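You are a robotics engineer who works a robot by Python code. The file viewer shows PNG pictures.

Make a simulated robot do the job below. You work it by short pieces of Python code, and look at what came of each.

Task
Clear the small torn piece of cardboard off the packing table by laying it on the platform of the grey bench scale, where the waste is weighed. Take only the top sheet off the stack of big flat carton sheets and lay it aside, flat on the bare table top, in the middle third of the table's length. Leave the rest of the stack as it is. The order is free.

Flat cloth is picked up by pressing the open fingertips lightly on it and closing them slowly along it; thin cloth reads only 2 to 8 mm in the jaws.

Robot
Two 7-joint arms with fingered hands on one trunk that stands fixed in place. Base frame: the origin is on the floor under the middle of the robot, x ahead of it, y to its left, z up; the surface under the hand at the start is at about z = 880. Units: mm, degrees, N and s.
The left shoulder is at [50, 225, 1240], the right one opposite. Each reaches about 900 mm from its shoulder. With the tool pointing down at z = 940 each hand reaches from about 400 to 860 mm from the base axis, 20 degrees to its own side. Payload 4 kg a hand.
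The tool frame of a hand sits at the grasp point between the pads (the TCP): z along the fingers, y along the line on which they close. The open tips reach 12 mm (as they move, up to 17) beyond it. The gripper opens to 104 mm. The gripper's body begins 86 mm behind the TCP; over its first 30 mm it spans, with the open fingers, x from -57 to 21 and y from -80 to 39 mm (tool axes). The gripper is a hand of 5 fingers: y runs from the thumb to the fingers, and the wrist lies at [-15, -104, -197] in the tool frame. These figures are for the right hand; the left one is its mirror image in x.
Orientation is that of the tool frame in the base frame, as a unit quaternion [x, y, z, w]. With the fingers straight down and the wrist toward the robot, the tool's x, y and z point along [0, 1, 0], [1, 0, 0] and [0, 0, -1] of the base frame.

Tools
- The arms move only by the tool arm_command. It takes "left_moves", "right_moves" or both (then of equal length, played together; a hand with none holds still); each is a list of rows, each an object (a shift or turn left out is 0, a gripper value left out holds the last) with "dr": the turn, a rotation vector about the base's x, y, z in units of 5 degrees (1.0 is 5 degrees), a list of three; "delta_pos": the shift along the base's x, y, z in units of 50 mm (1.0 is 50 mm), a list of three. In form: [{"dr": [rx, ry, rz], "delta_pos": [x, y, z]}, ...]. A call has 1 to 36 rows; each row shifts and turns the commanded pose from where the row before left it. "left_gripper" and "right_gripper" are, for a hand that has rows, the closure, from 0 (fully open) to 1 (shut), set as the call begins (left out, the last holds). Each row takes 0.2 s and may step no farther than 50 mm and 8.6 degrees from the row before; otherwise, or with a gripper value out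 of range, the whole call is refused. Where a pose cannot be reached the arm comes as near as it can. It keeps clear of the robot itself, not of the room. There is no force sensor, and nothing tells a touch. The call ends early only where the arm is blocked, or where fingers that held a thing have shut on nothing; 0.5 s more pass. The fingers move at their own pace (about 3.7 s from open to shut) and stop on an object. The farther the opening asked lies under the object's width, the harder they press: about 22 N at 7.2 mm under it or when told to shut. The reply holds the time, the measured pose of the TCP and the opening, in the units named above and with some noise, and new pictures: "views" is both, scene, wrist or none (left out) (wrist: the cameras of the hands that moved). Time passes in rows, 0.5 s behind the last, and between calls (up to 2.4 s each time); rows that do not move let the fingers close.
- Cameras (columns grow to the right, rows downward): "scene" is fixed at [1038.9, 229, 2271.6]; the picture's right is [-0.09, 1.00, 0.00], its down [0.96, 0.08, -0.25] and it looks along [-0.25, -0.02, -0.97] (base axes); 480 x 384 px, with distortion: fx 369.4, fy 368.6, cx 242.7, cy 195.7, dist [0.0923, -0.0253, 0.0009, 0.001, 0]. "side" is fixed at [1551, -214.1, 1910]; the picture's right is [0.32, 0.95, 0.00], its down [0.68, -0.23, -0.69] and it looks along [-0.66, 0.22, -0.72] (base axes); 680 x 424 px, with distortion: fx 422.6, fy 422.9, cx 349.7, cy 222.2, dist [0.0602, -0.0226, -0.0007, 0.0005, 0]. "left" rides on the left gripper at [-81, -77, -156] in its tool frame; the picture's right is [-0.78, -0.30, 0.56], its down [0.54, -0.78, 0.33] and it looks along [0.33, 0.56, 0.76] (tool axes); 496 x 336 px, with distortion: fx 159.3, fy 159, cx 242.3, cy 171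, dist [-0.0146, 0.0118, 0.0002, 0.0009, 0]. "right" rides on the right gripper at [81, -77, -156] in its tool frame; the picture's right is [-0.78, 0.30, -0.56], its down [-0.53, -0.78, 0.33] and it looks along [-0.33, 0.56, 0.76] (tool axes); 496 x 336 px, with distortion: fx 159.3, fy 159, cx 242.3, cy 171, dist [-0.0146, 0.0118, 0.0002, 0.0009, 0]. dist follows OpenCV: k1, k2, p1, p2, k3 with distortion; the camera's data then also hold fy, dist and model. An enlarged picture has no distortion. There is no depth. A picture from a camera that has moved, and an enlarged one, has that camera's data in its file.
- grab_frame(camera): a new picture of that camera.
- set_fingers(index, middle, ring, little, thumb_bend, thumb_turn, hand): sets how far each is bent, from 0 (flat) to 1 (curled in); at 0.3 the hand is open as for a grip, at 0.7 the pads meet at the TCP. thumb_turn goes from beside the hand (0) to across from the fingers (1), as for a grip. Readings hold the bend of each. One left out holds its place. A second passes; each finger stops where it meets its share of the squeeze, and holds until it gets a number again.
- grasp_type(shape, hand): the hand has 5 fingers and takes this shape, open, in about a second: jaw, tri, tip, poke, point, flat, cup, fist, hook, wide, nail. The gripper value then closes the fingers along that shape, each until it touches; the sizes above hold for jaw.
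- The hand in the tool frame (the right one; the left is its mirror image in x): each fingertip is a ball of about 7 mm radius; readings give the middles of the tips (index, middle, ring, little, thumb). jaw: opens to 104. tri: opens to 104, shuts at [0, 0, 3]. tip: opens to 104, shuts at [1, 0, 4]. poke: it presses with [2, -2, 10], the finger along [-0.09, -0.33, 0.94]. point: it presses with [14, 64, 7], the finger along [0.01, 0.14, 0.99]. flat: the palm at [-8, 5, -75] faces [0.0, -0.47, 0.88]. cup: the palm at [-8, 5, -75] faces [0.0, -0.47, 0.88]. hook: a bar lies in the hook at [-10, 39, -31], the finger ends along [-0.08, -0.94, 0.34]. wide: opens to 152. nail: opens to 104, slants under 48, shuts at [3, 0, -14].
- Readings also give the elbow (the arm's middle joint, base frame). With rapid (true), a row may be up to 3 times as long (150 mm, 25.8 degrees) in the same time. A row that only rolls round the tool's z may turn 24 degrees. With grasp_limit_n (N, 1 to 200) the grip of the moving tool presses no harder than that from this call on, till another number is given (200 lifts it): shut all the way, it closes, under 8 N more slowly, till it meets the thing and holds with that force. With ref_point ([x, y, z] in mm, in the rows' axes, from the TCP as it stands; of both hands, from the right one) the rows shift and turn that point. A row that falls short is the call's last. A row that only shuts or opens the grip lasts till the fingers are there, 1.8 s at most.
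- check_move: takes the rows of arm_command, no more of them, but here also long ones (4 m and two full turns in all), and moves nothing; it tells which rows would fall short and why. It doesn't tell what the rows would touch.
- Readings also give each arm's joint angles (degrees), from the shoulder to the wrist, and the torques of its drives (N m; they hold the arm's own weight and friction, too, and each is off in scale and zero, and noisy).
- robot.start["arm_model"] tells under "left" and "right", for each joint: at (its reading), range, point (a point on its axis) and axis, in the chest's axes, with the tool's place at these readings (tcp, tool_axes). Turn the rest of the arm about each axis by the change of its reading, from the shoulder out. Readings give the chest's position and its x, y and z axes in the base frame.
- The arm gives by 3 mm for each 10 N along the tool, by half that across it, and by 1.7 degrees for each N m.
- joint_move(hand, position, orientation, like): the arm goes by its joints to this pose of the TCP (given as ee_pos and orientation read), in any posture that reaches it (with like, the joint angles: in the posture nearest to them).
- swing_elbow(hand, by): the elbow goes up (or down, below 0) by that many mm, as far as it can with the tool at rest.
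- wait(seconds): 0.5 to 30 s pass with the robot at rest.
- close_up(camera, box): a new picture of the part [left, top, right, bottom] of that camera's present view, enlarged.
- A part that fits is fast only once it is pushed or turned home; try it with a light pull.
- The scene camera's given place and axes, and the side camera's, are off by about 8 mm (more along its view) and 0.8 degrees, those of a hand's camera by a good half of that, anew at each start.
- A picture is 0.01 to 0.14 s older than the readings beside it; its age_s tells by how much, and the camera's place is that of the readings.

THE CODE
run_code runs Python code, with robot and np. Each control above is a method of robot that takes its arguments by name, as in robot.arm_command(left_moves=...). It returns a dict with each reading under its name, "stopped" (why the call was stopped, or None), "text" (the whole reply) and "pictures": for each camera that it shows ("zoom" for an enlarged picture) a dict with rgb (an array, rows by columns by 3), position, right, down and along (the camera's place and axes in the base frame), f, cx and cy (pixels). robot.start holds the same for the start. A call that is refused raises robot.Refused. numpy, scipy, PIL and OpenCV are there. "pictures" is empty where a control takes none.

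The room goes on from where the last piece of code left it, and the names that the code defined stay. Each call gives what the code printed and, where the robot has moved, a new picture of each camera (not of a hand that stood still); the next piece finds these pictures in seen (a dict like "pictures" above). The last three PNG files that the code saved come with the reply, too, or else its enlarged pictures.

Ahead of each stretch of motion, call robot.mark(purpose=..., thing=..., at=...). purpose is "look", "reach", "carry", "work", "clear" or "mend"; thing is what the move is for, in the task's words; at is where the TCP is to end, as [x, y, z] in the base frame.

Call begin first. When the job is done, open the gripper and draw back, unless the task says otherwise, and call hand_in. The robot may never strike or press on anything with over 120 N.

Request:
begin()

```text
The code runs in /workdir/runs/start0.
clock: 0.0
left_ee_pos: [469.3, 434.2, 1153.0]
left_orientation: [0.584, 0.812, 0.0, 0.0]
left_opening: 103.6
left_shape: jaw
left_bend: [0.3, 0.3, 0.3, 0.3, 0.3, 0.97]
left_fingertips: [[-6.2, 58.4, 3.5], [11.0, 59.3, 3.8], [27.7, 60.1, 0.5], [42.7, 56.8, -18.9], [-0.6, -58.9, 1.2]]
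left_joint angles: [41.4, 77.6, -15.1, 118.1, 65.3, -93.6, 45.6]
left_joint torques: [5.76, 6.65, 6.98, -1.14, -0.5, 0.32, 0.04]
left_elbow: [117.3, 569.1, 1192.5]
right_ee_pos: [529.4, 0.4, 1163.8]
right_orientation: [0.583, 0.812, 0.001, 0.0]
right_opening: 103.5
right_shape: jaw
right_bend: [0.3, 0.3, 0.3, 0.3, 0.3, 0.97]
right_fingertips: [[6.2, 58.0, 2.8], [-11.4, 59.1, 3.8], [-27.7, 58.5, 0.4], [-43.5, 57.5, -18.9], [1.0, -58.6, 2.1]]
right_joint angles: [87.6, 23.5, -66.5, 106.1, 61.4, -93.6, 56.7]
right_joint torques: [17.98, -1.43, 5.89, 0.78, -0.7, 0.78, -0.02]
right_elbow: [378.3, -348.0, 1235.5]
chest position: [0.5, -0.0, 1239.0]
chest axes: [[1.0, 0.0, 0.0], [0.0, 1.0, 0.0], [0.0, 0.0, 1.0]]
at 0 s; pictures: scene, right, left, side
```

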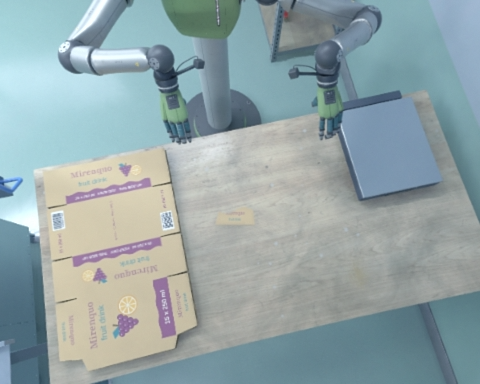

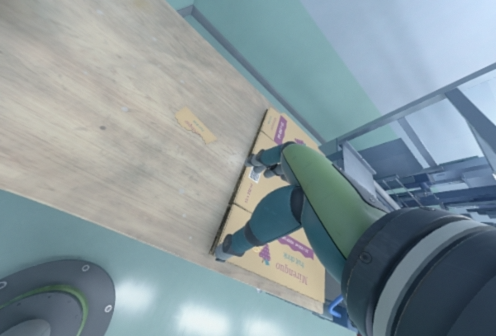

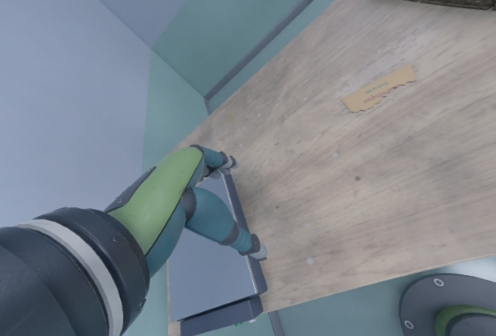

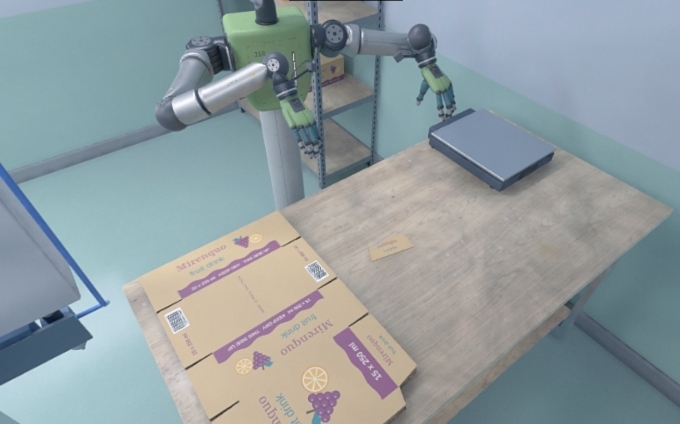

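```python
import cv2, json
from PIL import Image
print(robot.start.keys())
for k,v in robot.start['pictures'].items():
    print(k,{a:b for a,b in v.items() if a!='rgb'})
print(robot.start['arm_model'])
def save(p,name,s=1):
    im=Image.fromarray(np.array(p['rgb']).astype(np.uint8))
    if s!=1: im=im.resize((int(im.width*s),int(im.height*s)),Image.LANCZOS)
    im.save(name)
save(robot.start['pictures']['scene'],'scene.png',2.5)
save(robot.start['pictures']['side'],'side.png',2)
save(robot.start['pictures']['right'],'right.png',2.5)
```

```text
dict_keys(['stopped', 'text', 'clock', 'left_ee_pos', 'left_orientation', 'left_opening', 'left_shape', 'left_bend', 'left_fingertips', 'left_joint angles', 'left_joint torques', 'left_elbow', 'right_ee_pos', 'right_orientation', 'right_opening', 'right_shape', 'right_bend', 'right_fingertips', 'right_joint angles', 'right_joint torques', 'right_elbow', 'chest position', 'chest axes', 'pictures', 'arm_model'])
scene {'position': array([1038.9,  229. , 2271.6]), 'right': array([-0.0876,  0.9962,  0.    ]), 'down': array([ 0.9648,  0.0848, -0.2488]), 'along': array([-0.2479, -0.0218, -0.9685]), 'f': 369.4, 'cx': 242.7, 'cy': 195.7, 'fy': 368.6, 'dist': array([ 0.0923, -0.0253,  0.0009,  0.001 ,  0.    ]), 'model': 'radial', 'age_s': 0.034}
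right {'position': array([ 430.1,   52.1, 1318.8]), 'right': array([ 0.5282, -0.6406,  0.5574]), 'down': array([-0.5649, -0.7552, -0.3326]), 'along': array([ 0.634 , -0.1392, -0.7607]), 'f': 159.3, 'cx': 242.3, 'cy': 171.0, 'fy': 159.0, 'dist': array([-0.0146,  0.0118,  0.0002,  0.0009,  0.    ]), 'model': 'radial', 'age_s': 0.041}
left {'position': array([ 421.7,  331.9, 1307.5]), 'right': array([-0.032 , -0.8305, -0.5561]), 'down': array([-0.9069,  0.2581, -0.3333]), 'along': array([ 0.4203,  0.4936, -0.7614]), 'f': 159.3, 'cx': 242.3, 'cy': 171.0, 'fy': 159.0, 'dist': array([-0.0146,  0.0118,  0.0002,  0.0009,  0.    ]), 'model': 'radial', 'age_s': 0.034}
side {'position': array([1551. , -214.1, 1910. ]), 'right': array([0.3236, 0.9462, 0.    ]), 'down': array([ 0.6816, -0.2331, -0.6936]), 'along': array([-0.6563,  0.2245, -0.7203]), 'f': 422.6, 'cx': 349.7, 'cy': 222.2, 'fy': 422.9, 'dist': array([ 0.0602, -0.0226, -0.0007,  0.0005,  0.    ]), 'model': 'radial', 'age_s': 0.062}
{'left': {'at': [41.36, 77.56, -15.12, 118.13, 65.26, -93.58, 45.57], 'range': [[-66.0, 170.0], [-23.0, 147.0], [-147.0, 147.0], [2.0, 144.0], [-164.0, 164.0], [-115.0, 115.0], [-172.0, 172.0]], 'point': [[50.0, 155.0, 0.0], [50.0, 225.0, 0.0], [64.9, 327.5, -17.0], [117.7, 565.7, -47.6], [204.7, 528.5, 3.4], [366.3, 414.1, 108.9], [397.7, 424.7, 64.9]], 'axis': [[0.0, -1.0, 0.0], [0.7506, 0.0, 0.6608], [-0.1423, -0.9765, 0.1616], [0.4271, -0.2079, -0.88], [-0.7204, 0.5099, -0.4701], [-0.3175, -0.8451, -0.4301], [-0.5704, -0.1921, 0.7986]], 'slides': [False, False, False, False, False, False, False], 'tcp': [470.1, 433.2, -88.4], 'tool_axes': [[-0.3187, 0.9478, 0.0003], [0.9478, 0.3187, 0.0001], [0.0, 0.0004, -1.0]]}, 'right': {'at': [87.59, 23.53, -66.45, 106.15, 61.37, -93.59, 56.74], 'range':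 [[-66.0, 170.0], [-23.0, 147.0], [-147.0, 147.0], [2.0, 144.0], [-164.0, 164.0], [-115.0, 115.0], [-172.0, 172.0]], 'point': [[50.0, -155.0, 0.0], [50.0, -225.0, 0.0], [146.2, -266.9, -4.1], [378.3, -347.9, -5.8], [409.9, -253.9, 35.6], [435.1, -47.8, 120.8], [466.5, -37.3, 76.8]], 'axis': [[0.0, -1.0, 0.0], [-0.0421, 0.0, -0.9991], [0.9161, -0.3992, -0.0386], [-0.1208, -0.3663, 0.9226], [0.1125, 0.9184, 0.3794], [0.8078, -0.3068, 0.5032], [0.5704, 0.1919, -0.7986]], 'slides': [False, False, False, False, False, False, False], 'tcp': [529.3, -0.3, -76.5], 'tool_axes': [[-0.3189, 0.9478, 0.0], [0.9478, 0.3189, 0.0], [0.0, 0.0, -1.0]]}}
at 0 s; pictures: scene.png, side.png, right.png
```

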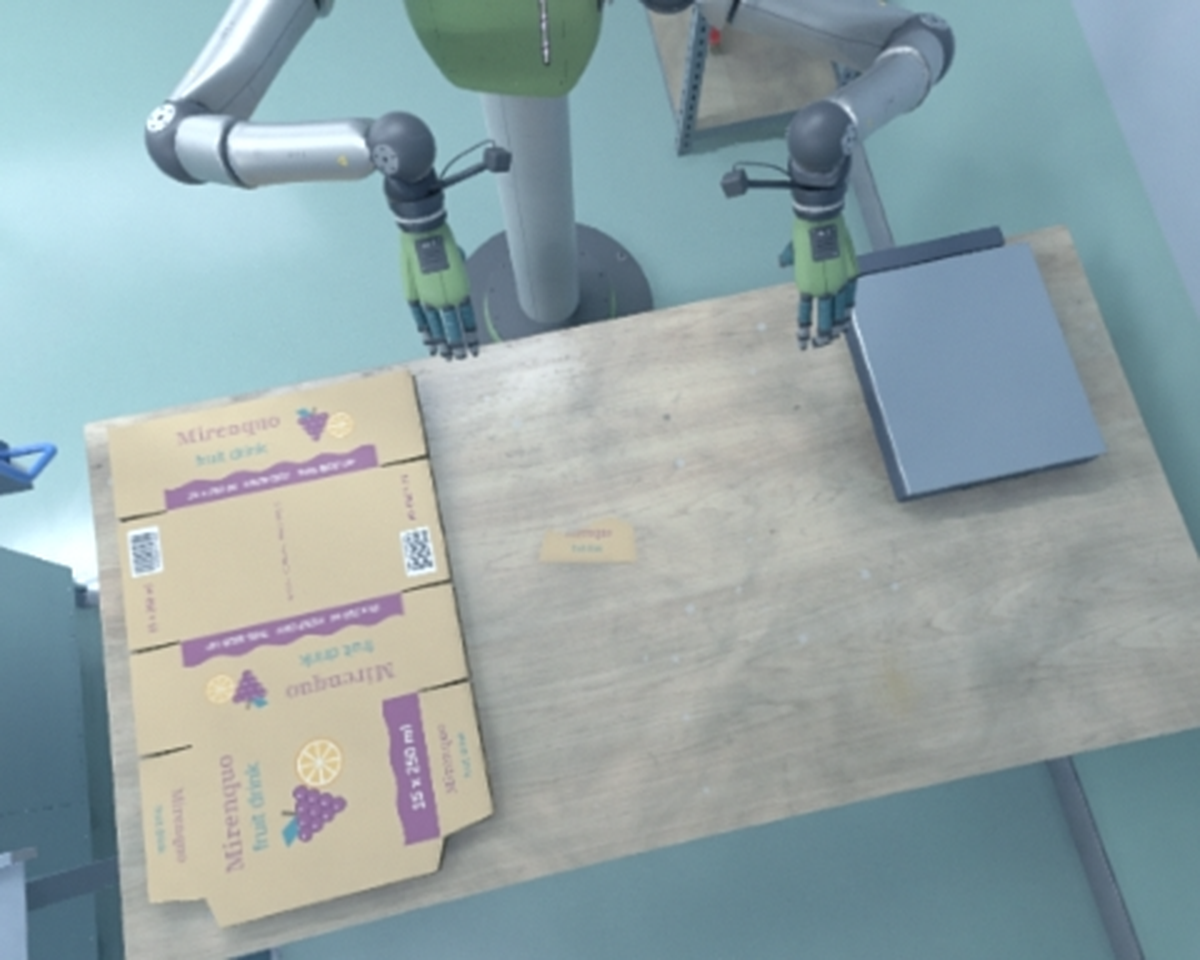

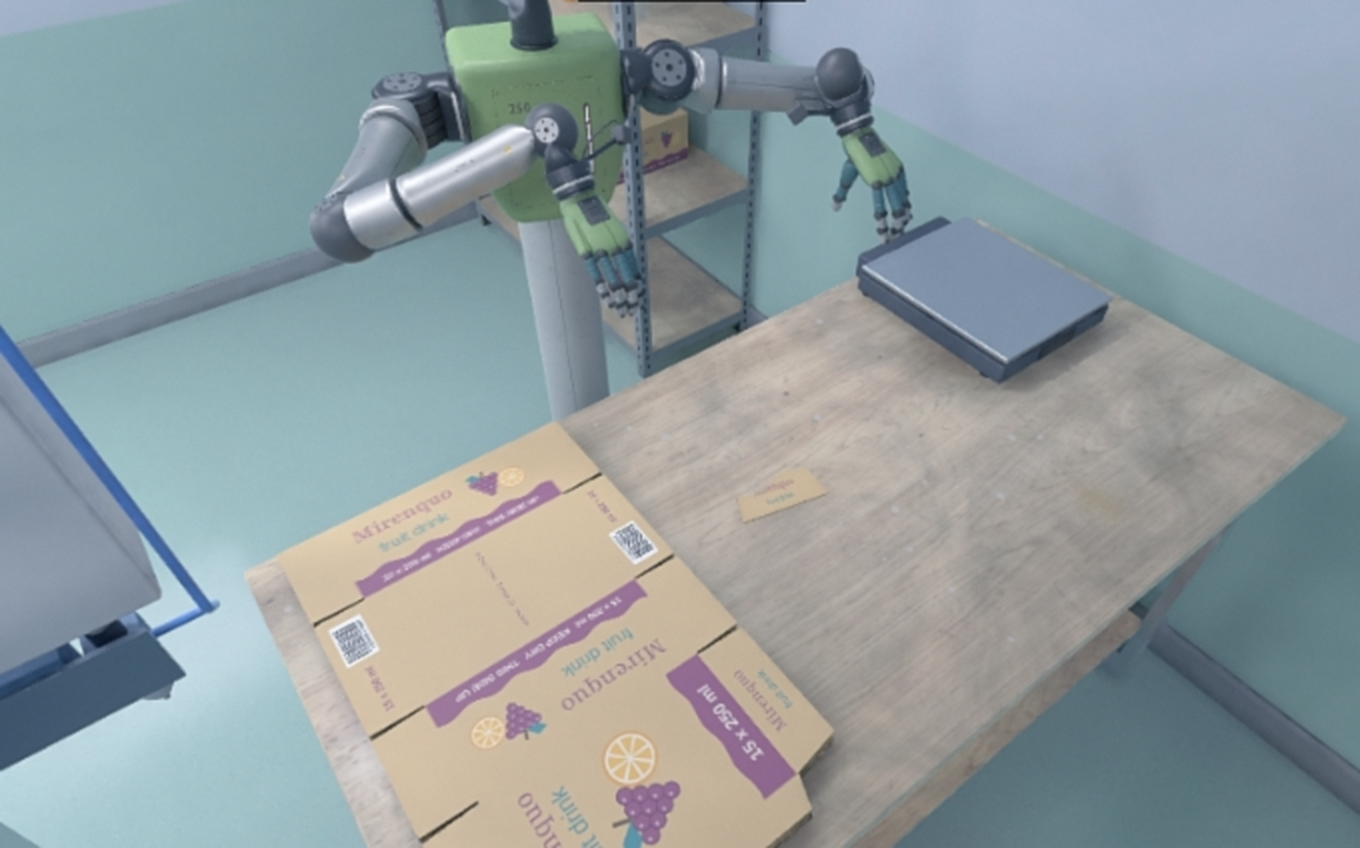

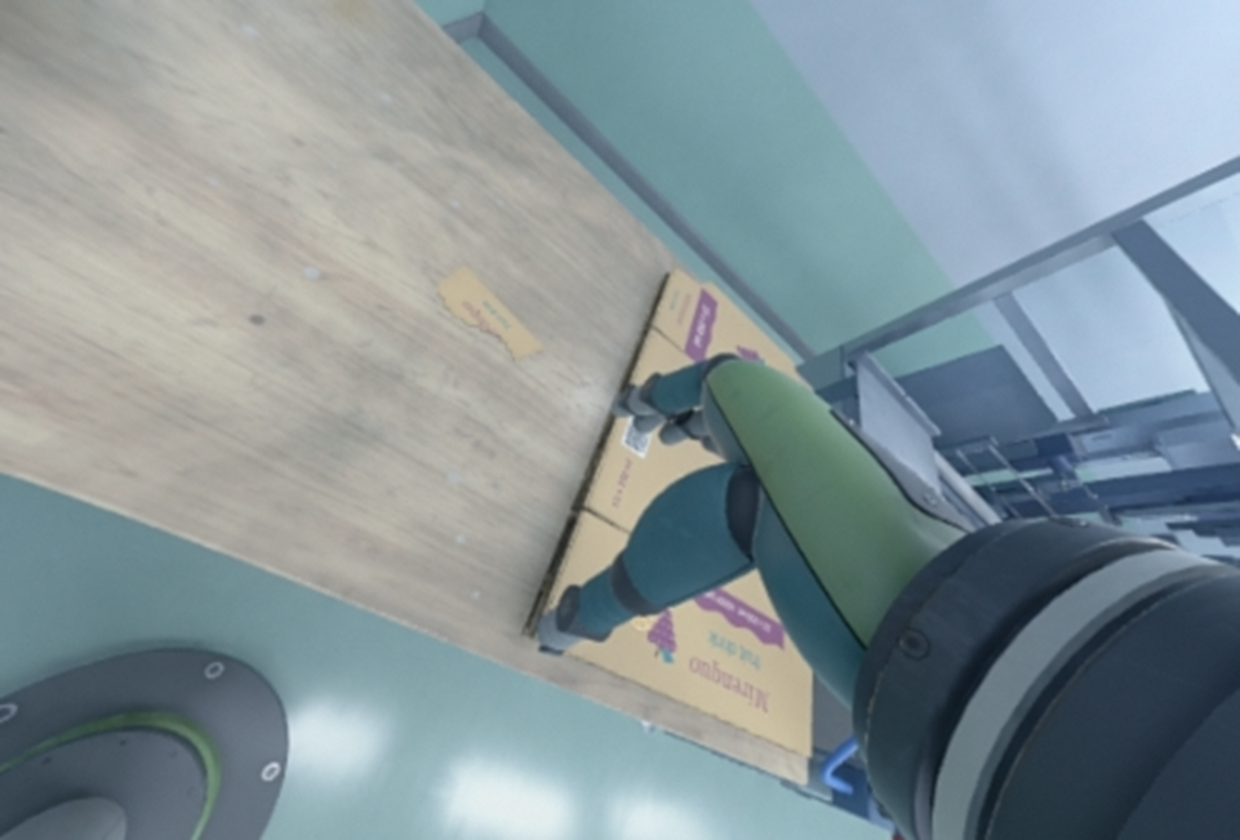

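```python
Z={}
def zoom(cam,box,name):
    r=robot.close_up(camera=cam,box=box)
    p=r['pictures']['zoom']; Z[name]=p
    save(p,name+'.png')
    print(name,p['rgb'].shape,{a:b for a,b in p.items() if a!='rgb'})
    return p
zoom('right',[190,90,330,280],'r_stack')
zoom('right',[160,90,230,160],'r_scrap')
zoom('left',[330,50,430,125],'l_scrap')
```

```text
r_stack (331, 496, 3) {'position': array([ 430.1,   52.1, 1318.8]), 'right': array([ 0.5282, -0.6406,  0.5574]), 'down': array([-0.5649, -0.7552, -0.3326]), 'along': array([ 0.634 , -0.1392, -0.7607]), 'f': 275.5, 'cx': 217.3, 'cy': 140.9, 'age_s': 0.041}
r_scrap (331, 496, 3) {'position': array([ 430.1,   52.1, 1318.8]), 'right': array([ 0.5282, -0.6406,  0.5574]), 'down': array([-0.5649, -0.7552, -0.3326]), 'along': array([ 0.634 , -0.1392, -0.7607]), 'f': 746.2, 'cx': 470.9, 'cy': 382.2, 'age_s': 0.041}
l_scrap (331, 496, 3) {'position': array([ 421.7,  331.9, 1307.5]), 'right': array([-0.032 , -0.8305, -0.5561]), 'down': array([-0.9069,  0.2581, -0.3333]), 'along': array([ 0.4203,  0.4936, -0.7614]), 'f': 695.6, 'cx': -351.0, 'cy': 531.0, 'age_s': 0.034}
at 0 s; pictures: r_stack.png, r_scrap.png, l_scrap.png
```

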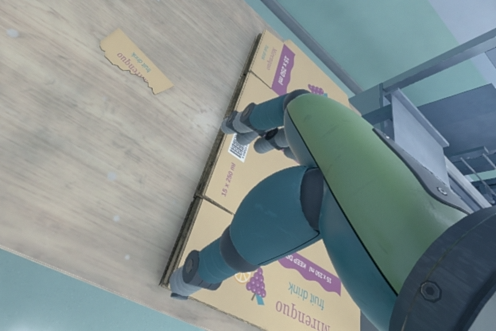

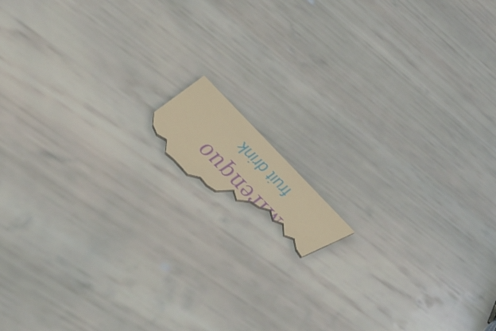

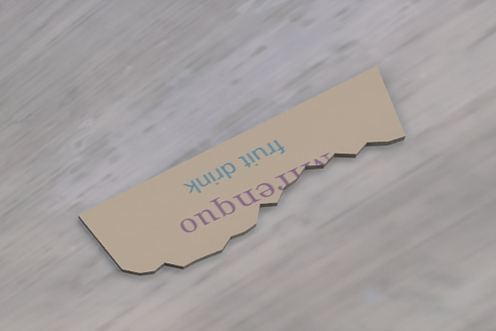

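```python
def zoom(cam,box,name,s=2):
    r=robot.close_up(camera=cam,box=box)
    p=r['pictures']['zoom']; Z[name]=p
    save(p,name+'.png',s)
    print(name,p['rgb'].shape,{a:b for a,b in p.items() if a in('f','cx','cy')})
    return p
zoom('right',[195,220,255,265],'r_stack1')
zoom('right',[240,100,300,145],'r_stack2')
zoom('left',[400,0,496,40],'l_stack')
```

```text
r_stack1 (331, 496, 3) {'f': 1158.0, 'cx': 374.7, 'cy': -357.2}
r_stack2 (331, 496, 3) {'f': 1164.4, 'cx': 45.0, 'cy': 521.3}
l_stack (331, 496, 3) {'f': 925.9, 'cx': -896.2, 'cy': 1001.5}
at 0 s; pictures: r_stack1.png, r_stack2.png, l_stack.png
```

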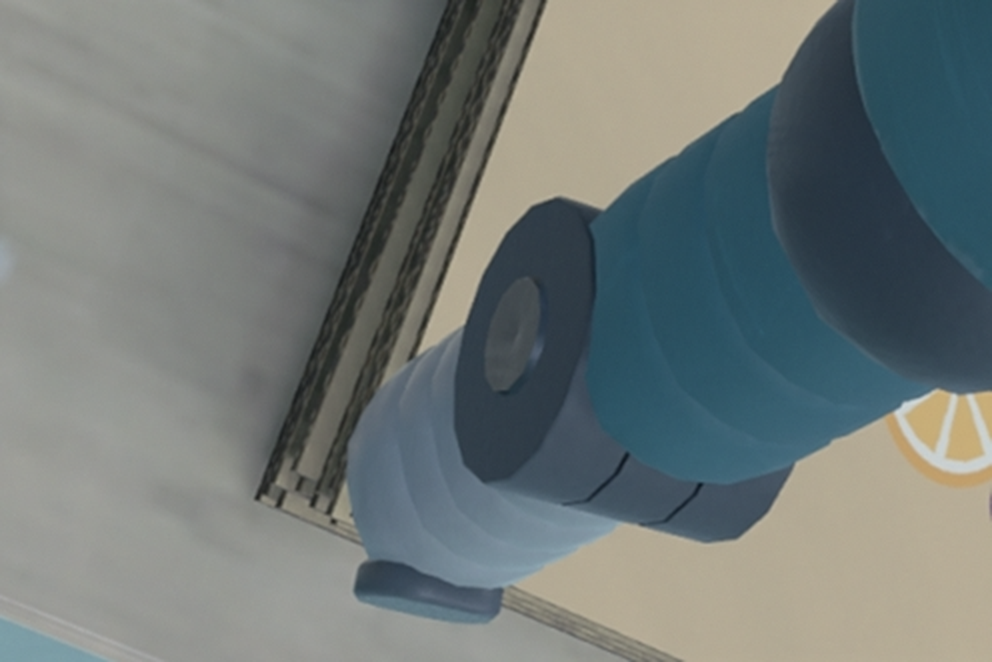

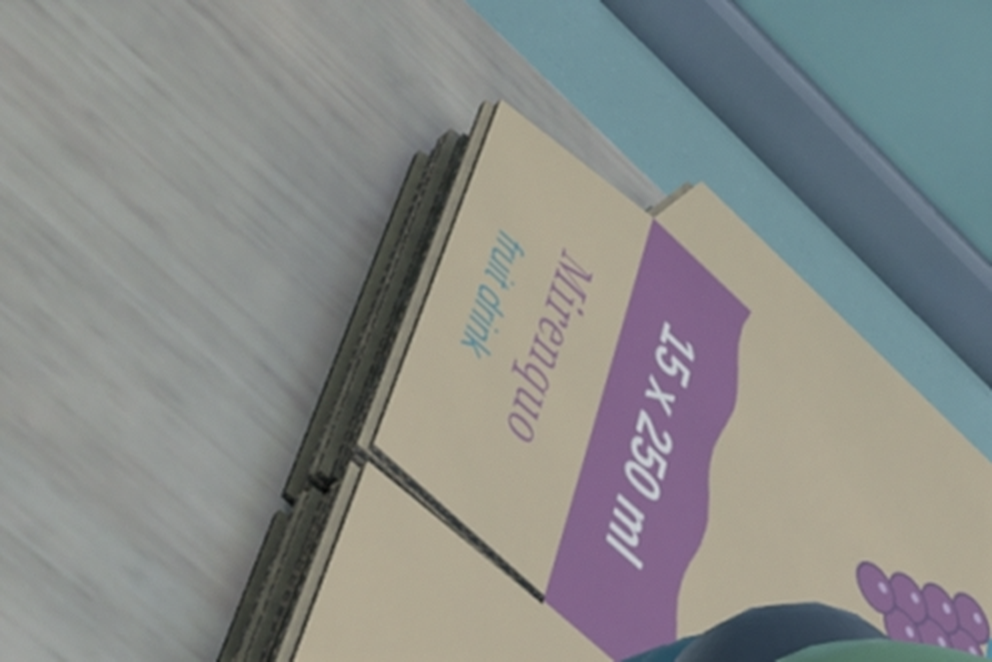

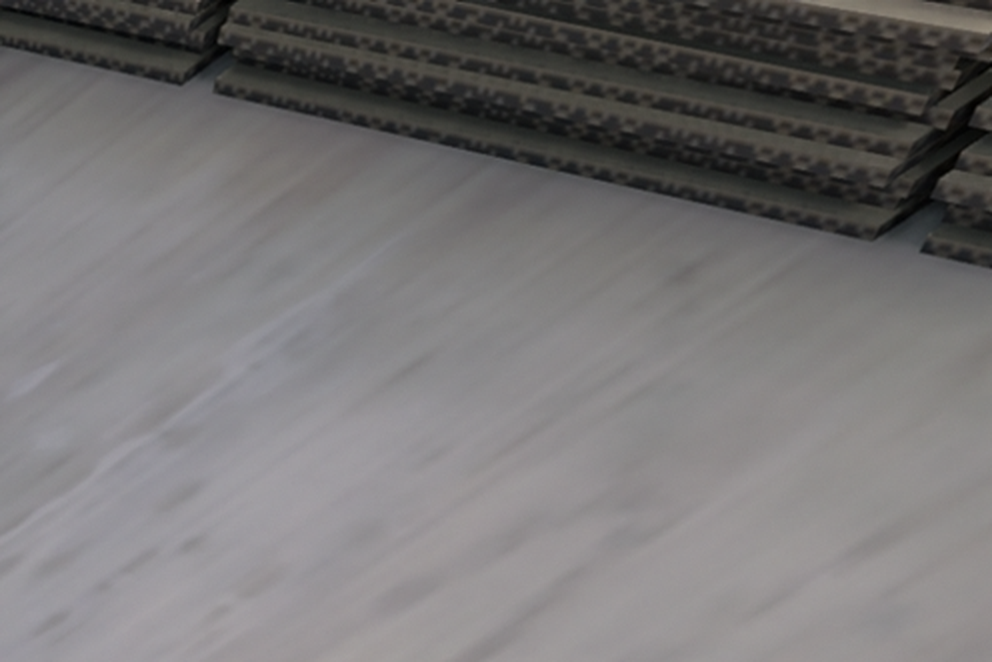

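```python
zoom('side',[340,345,460,424],'s_stack1',1.5)
zoom('side',[110,250,230,330],'s_stack2',1.5)
zoom('side',[230,185,350,265],'s_stack3',1.5)
```

```text
s_stack1 (423, 680, 3) {'f': 2302.7, 'cx': 68.5, 'cy': -663.3}
s_stack2 (423, 680, 3) {'f': 2250.0, 'cx': 1284.5, 'cy': -146.4}
s_stack3 (423, 680, 3) {'f': 2238.3, 'cx': 654.6, 'cy': 196.7}
at 0 s; pictures: s_stack1.png, s_stack2.png, s_stack3.png
```

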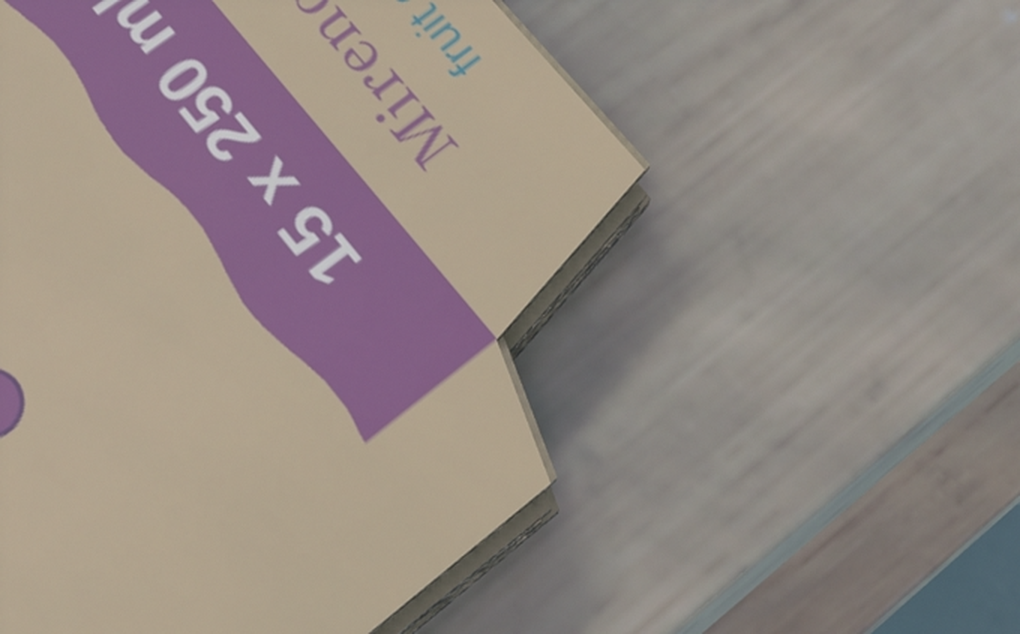

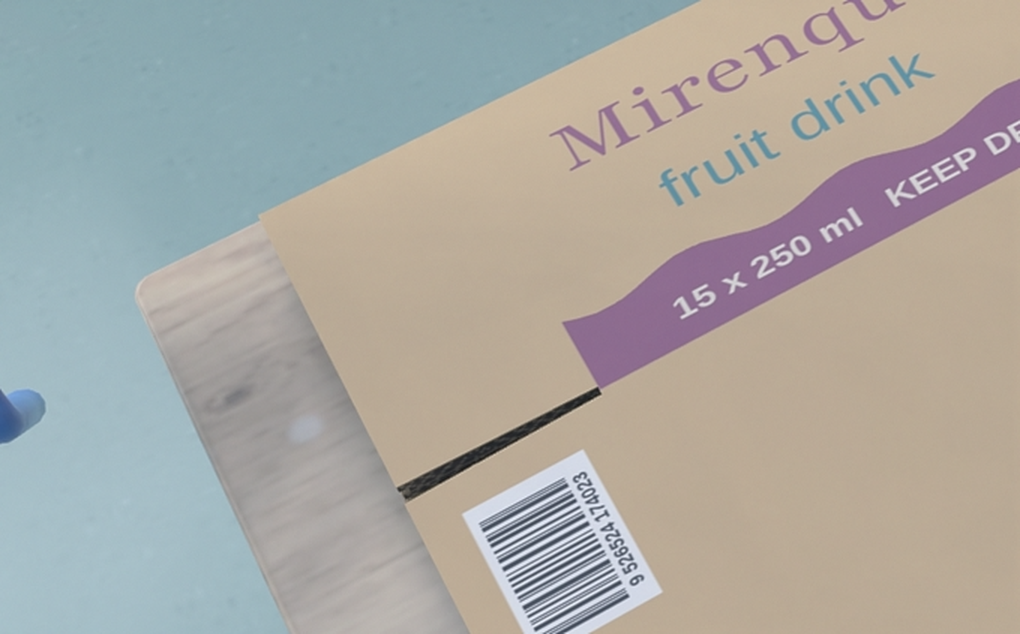

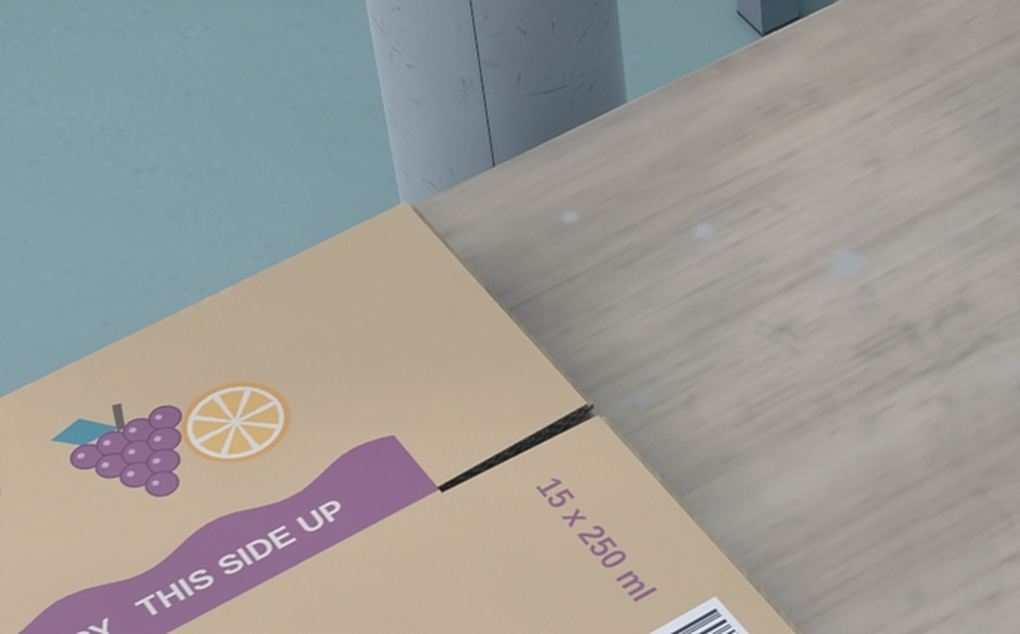

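```python
def ray(p,u,v):
    f=p['f']; fy=p.get('fy',f)
    if p.get('dist') is not None:
        K=np.array([[f,0,p['cx']],[0,fy,p['cy']],[0,0,1]])
        x,y=cv2.undistortPoints(np.array([[[u,v]]],float),K,np.array(p['dist'],float))[0,0]
    else:
        x=(u-p['cx'])/f; y=(v-p['cy'])/fy
    d=x*np.array(p['right'])+y*np.array(p['down'])+np.array(p['along'])
    return np.array(p['position'],float),d/np.linalg.norm(d)
def onz(p,u,v,z):
    o,d=ray(p,u,v); return o+d*(z-o[2])/d[2]
def proj(p,X):
    X=np.array(X,float)-np.array(p['position'])
    c=np.array([X@np.array(p['right']),X@np.array(p['down']),X@np.array(p['along'])])
    x,y=c[0]/c[2],c[1]/c[2]
    if p.get('dist') is not None:
        k1,k2,p1,p2,k3=p['dist']; r2=x*x+y*y; rad=1+k1*r2+k2*r2*r2+k3*r2**3
        x,y=x*rad+2*p1*x*y+p2*(r2+2*x*x), y*rad+p1*(r2+2*y*y)+2*p2*x*y
    return np.array([p['f']*x+p['cx'],p.get('fy',p['f'])*y+p['cy']])
def tri(obs):
    A=np.zeros((3,3));b=np.zeros(3);rs=[]
    for p,u,v in obs:
        o,d=ray(p,u,v); M=np.eye(3)-np.outer(d,d); A+=M;b+=M@o; rs.append((o,M))
    X=np.linalg.solve(A,b)
    return X,[round(float(np.linalg.norm(M@(X-o))),1) for o,M in rs]
np.set_printoptions(precision=1,suppress=True)
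S=robot.start['pictures']
sc,sd=S['scene'],S['side']
for n,(a,b) in {'table NR':((85,425),(245,572)),'table NL':((1067,226),(985,218)),'sheet NL':((411,367),(555,421)),'sheet NR':((108,425),(278,553)),'sheet FL':((492,815),(832,733)),'sheet FL2':((438,870),(811,812)),
  'scrap a':((539,560),(744,523)),'scrap b':((636,561),(828,494)),'scale FR':((903,497),(1006,363)),'scale FL':((1104,452),(1110,298)),'scale NL':((1029,243),(974,219))}.items():
    X,e=tri([(sc,(a[0]+.5)/2.5-.5,(a[1]+.5)/2.5-.5),(sd,(b[0]+.5)/2-.5,(b[1]+.5)/2-.5)])
    print(n,X,e)
print(onz(sd,1348/2,420/2,880))
zoom('scene',[200,190,280,250],'c_scrap',2)
zoom('side',[340,215,450,285],'s_scrap',1.5)
zoom('scene',[320,80,460,210],'c_scale',2)
```

```text
table NR [ 656.9 -599.8  900.7] [3.5, 3.5]
table NL [203.3 889.8 922.2] [6.8, 6.8]
sheet NL [ 527.4 -119.1  930.3] [2.0, 2.0]
sheet NR [ 663.  -547.3  931.1] [4.8, 4.8]
sheet FL [1165.5   83.8  932.9] [1.7, 1.7]
sheet FL2 [1239.9   21.5  930.8] [3.0, 3.0]
scrap a [807.5 107.9 901.7] [3.3, 3.3]
scrap b [796.4 252.9 902.3] [3.1, 3.1]
scale FR [681.2 625.1 972.6] [2.6, 2.6]
scale FL [587.4 903.2 972. ] [0.1, 0.1]
scale NL [267.8 809.5 973.1] [7.3, 7.3]
[ 914.  1163.2  880. ]
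c_scrap (384, 480, 3) {'f': 2219.4, 'cx': 256.1, 'cy': 45.8}
s_scrap (423, 680, 3) {'f': 2558.8, 'cx': 66.5, 'cy': 43.5}
c_scale (384, 480, 3) {'f': 1100.9, 'cx': -188.4, 'cy': 341.4}
at 0 s; pictures: c_scrap.png, s_scrap.png, c_scale.png
```

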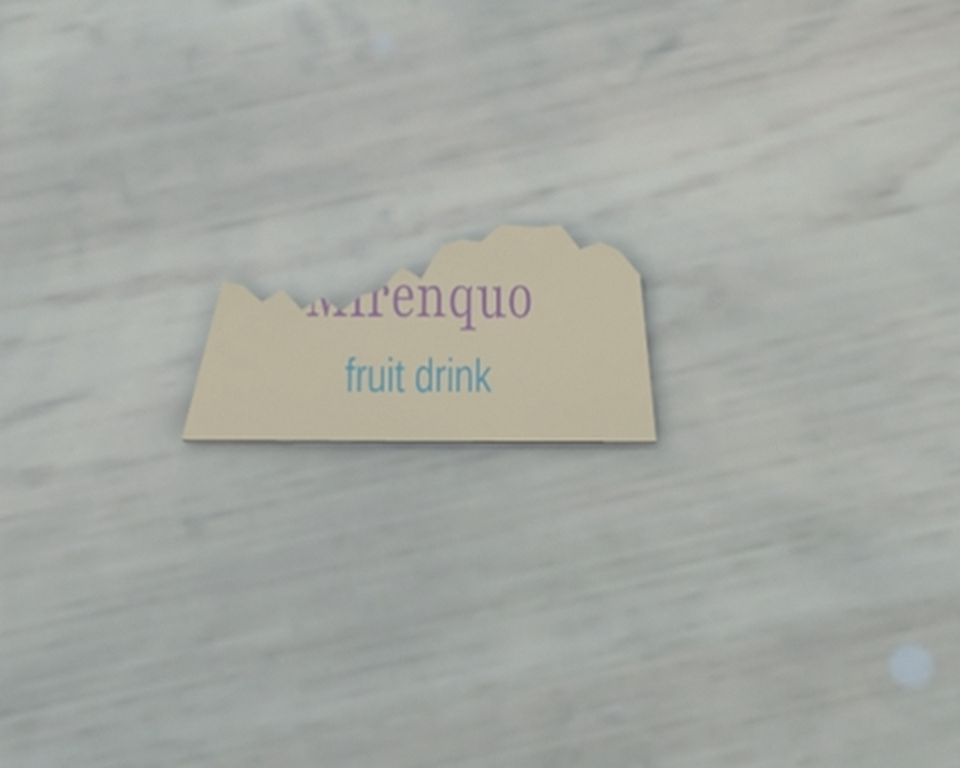

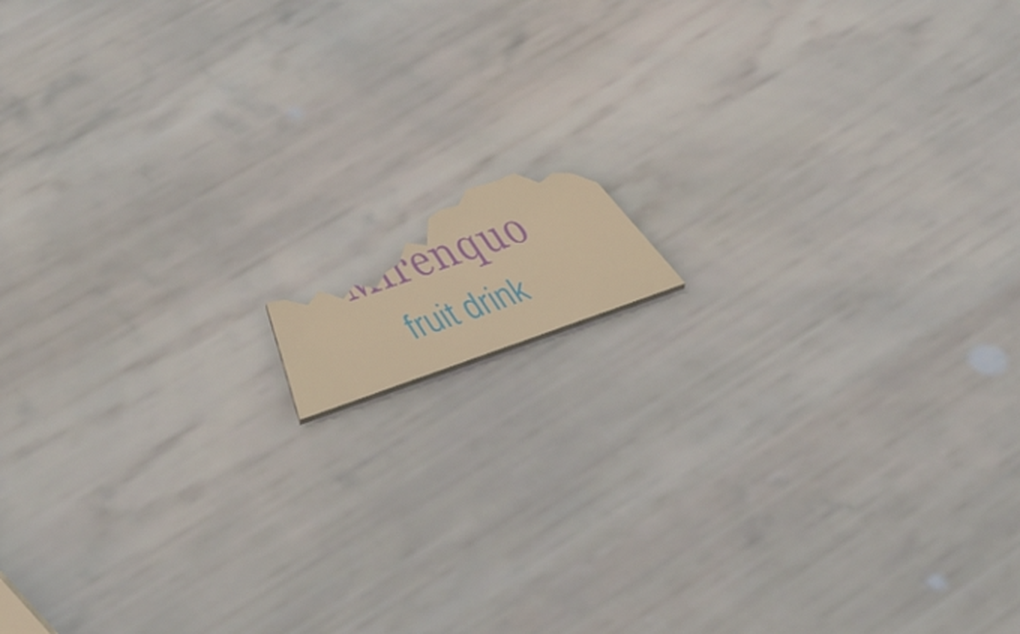

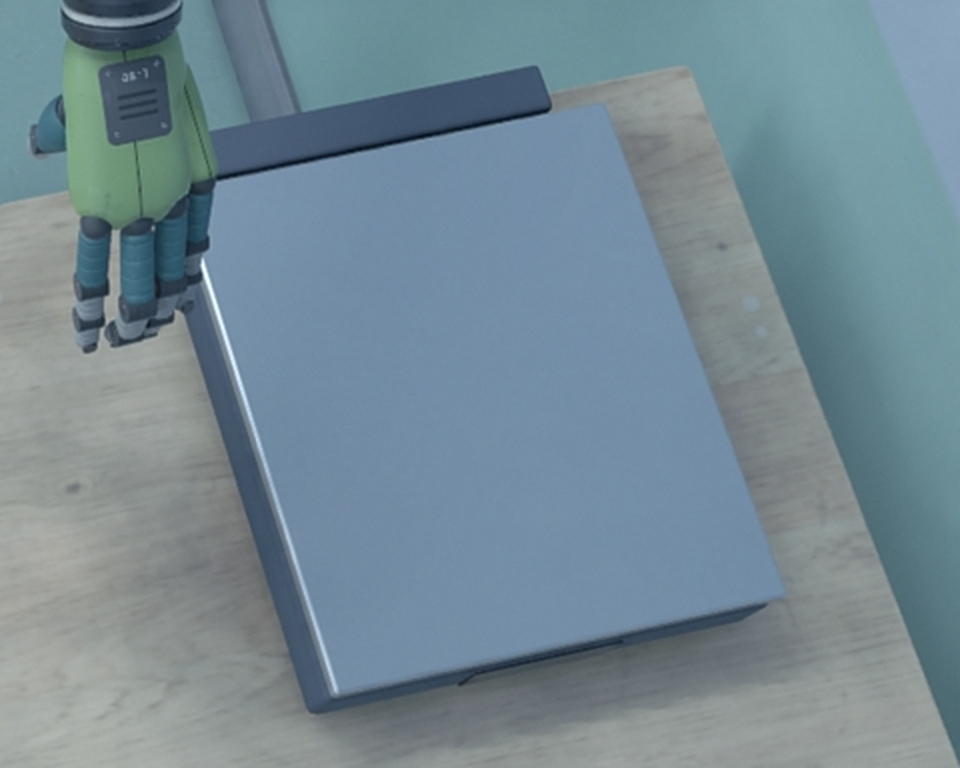

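```python
from scipy.spatial.transform import Rotation as Rot
def tips(r,h):
    R=Rot.from_quat(r[h+'_orientation']).as_matrix()
    return np.array(r[h+'_ee_pos'])+np.array(r[h+'_fingertips'])@R.T
def draw(p,pts,name,s=2,rad=None):
    im=cv2.resize(np.array(p['rgb']).astype(np.uint8),None,fx=s,fy=s,interpolation=cv2.INTER_CUBIC)
    for X in pts:
        u=(proj(p,X)+.5)*s-.5
        rr=3 if rad is None else int(rad*p['f']*s/((X-p['position'])@p['along']))
        if np.all(np.abs(u)<1e4) and rr>0:
            cv2.circle(im,(int(round(u[0])),int(round(u[1]))),rr,(255,0,0),1)
    Image.fromarray(im).save(name)
r0=robot.start
def z0(cam,box,name):
    p=robot.close_up(camera=cam,box=[int(b) for b in box])['pictures']['zoom']; Z[name]=p; p['cam']=cam; return p
ims=[]
for cam in('scene','side'):
    for h in('right','left'):
        c=proj(S[cam],tips(r0,h).mean(0))
        w=40 if cam=='scene' else 56
        p=z0(cam,[c[0]-w,c[1]-32,c[0]+w,c[1]+32],cam+'_'+h)
        draw(p,tips(r0,h),'t.png',1,7); ims.append(np.array(Image.open('t.png')))
import os; os.remove('t.png')
Image.fromarray(np.hstack(ims[:2])).resize((1440,576),Image.LANCZOS).save('a.png');Image.fromarray(np.hstack(ims[2:])).save('b.png')
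ims=[]
for h in('right','left'):
    c=proj(S[h],tips(r0,h)[[0,4]].mean(0))
    p=z0(h,[c[0]-60,c[1]-65,c[0]+60,c[1]+85],h+'_'+h)
    draw(p,tips(r0,h),'t.png',1.5,7); ims.append(np.array(Image.open('t.png')))
os.remove('t.png')
Image.fromarray(np.hstack(ims)).save('c.png')
```

```text
at 0 s; pictures: a.png, b.png, c.png
```

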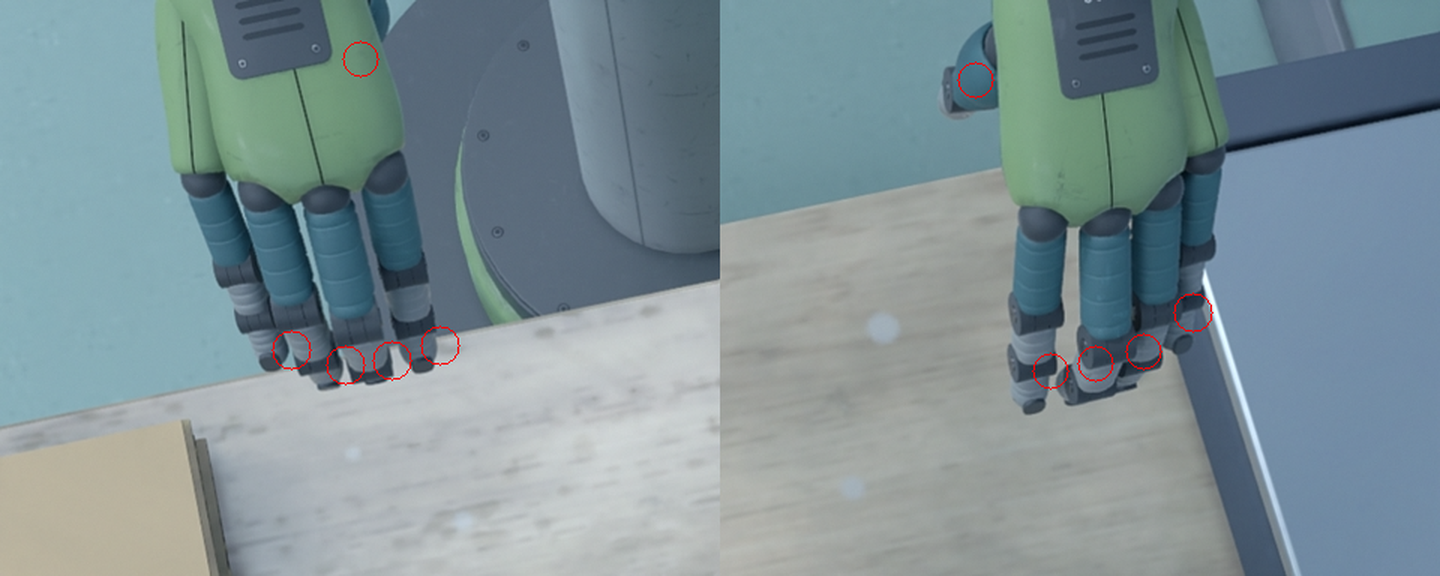

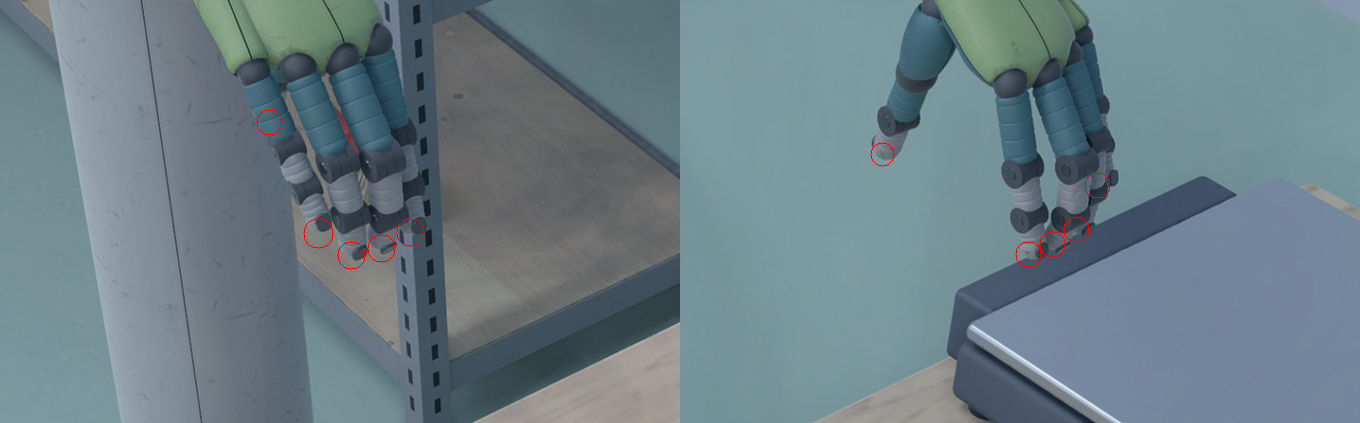

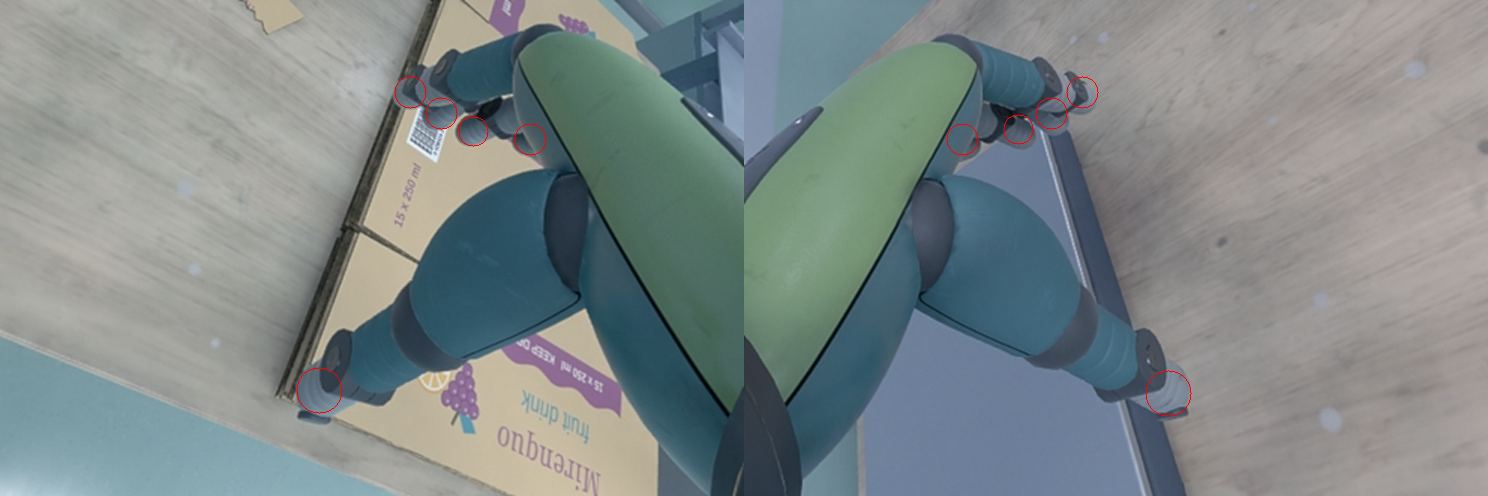

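```python
import time
def tiles(cam,x0,y0,x1,y1,w,h):
    out=[]
    for y in np.linspace(y0,y1-h,int(np.ceil((y1-y0)/h*1.05))):
        for x in np.linspace(x0,x1-w,int(np.ceil((x1-x0)/w*1.05))):
            p=robot.close_up(camera=cam,box=[int(x),int(y),int(x+w),int(y+h)])['pictures']['zoom']; p['cam']=cam; out.append(p)
    return out
t=time.time()
T={'scene':tiles('scene',20,80,480,384,160,128),'side':tiles('side',110,100,680,424,227,141),'right':tiles('right',0,0,340,320,165,110),'left':tiles('left',160,0,496,336,165,110)}
print(time.time()-t,{k:len(v) for k,v in T.items()})
def projN(p,X):
    X=X-np.array(p['position']); c=np.stack([X@np.array(p[k]) for k in('right','down','along')],-1)
    x,y=c[...,0]/c[...,2],c[...,1]/c[...,2]
    if p.get('dist') is not None:
        k1,k2,p1,p2,k3=p['dist']; r2=x*x+y*y; rad=1+k1*r2+k2*r2*r2+k3*r2**3
        x,y=x*rad+2*p1*x*y+p2*(r2+2*x*x), y*rad+p1*(r2+2*y*y)+2*p2*x*y
    u=p['f']*x+p['cx']; v=p.get('fy',p['f'])*y+p['cy']
    u=np.where(c[...,2]>0,u,-1e4)
    return u,v
def ortho(ps,z,x0=150,x1=1450,y0=-650,y1=1200,res=1.0):
    xs=np.arange(x0,x1,res); ys=np.arange(y0,y1,res)
    X=np.stack(np.broadcast_arrays(xs[:,None],ys[None,:],z),-1).astype(float)
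    out=np.zeros(X.shape[:2]+(3,),np.uint8); best=np.zeros(X.shape[:2])
    for p in ps:
        u,v=projN(p,X); H,W=p['rgb'].shape[:2]
        m=np.minimum(np.minimum(u,W-1-u),np.minimum(v,H-1-v))
        im=cv2.remap(np.array(p['rgb']).astype(np.uint8),u.astype(np.float32),v.astype(np.float32),cv2.INTER_LINEAR)
        k=m>best; out[k]=im[k]; best[k]=m[k]
    return out
O={k:ortho(v,885) for k,v in T.items()}
Image.fromarray(np.vstack([np.hstack([O['scene'],O['side']]),np.hstack([O['right'],O['left']])])).resize((1850,1300),Image.LANCZOS).save('a.png')
```

```text
22.450146913528442 {'scene': 12, 'side': 9, 'right': 12, 'left': 12}
at 0 s; pictures: a.png
```

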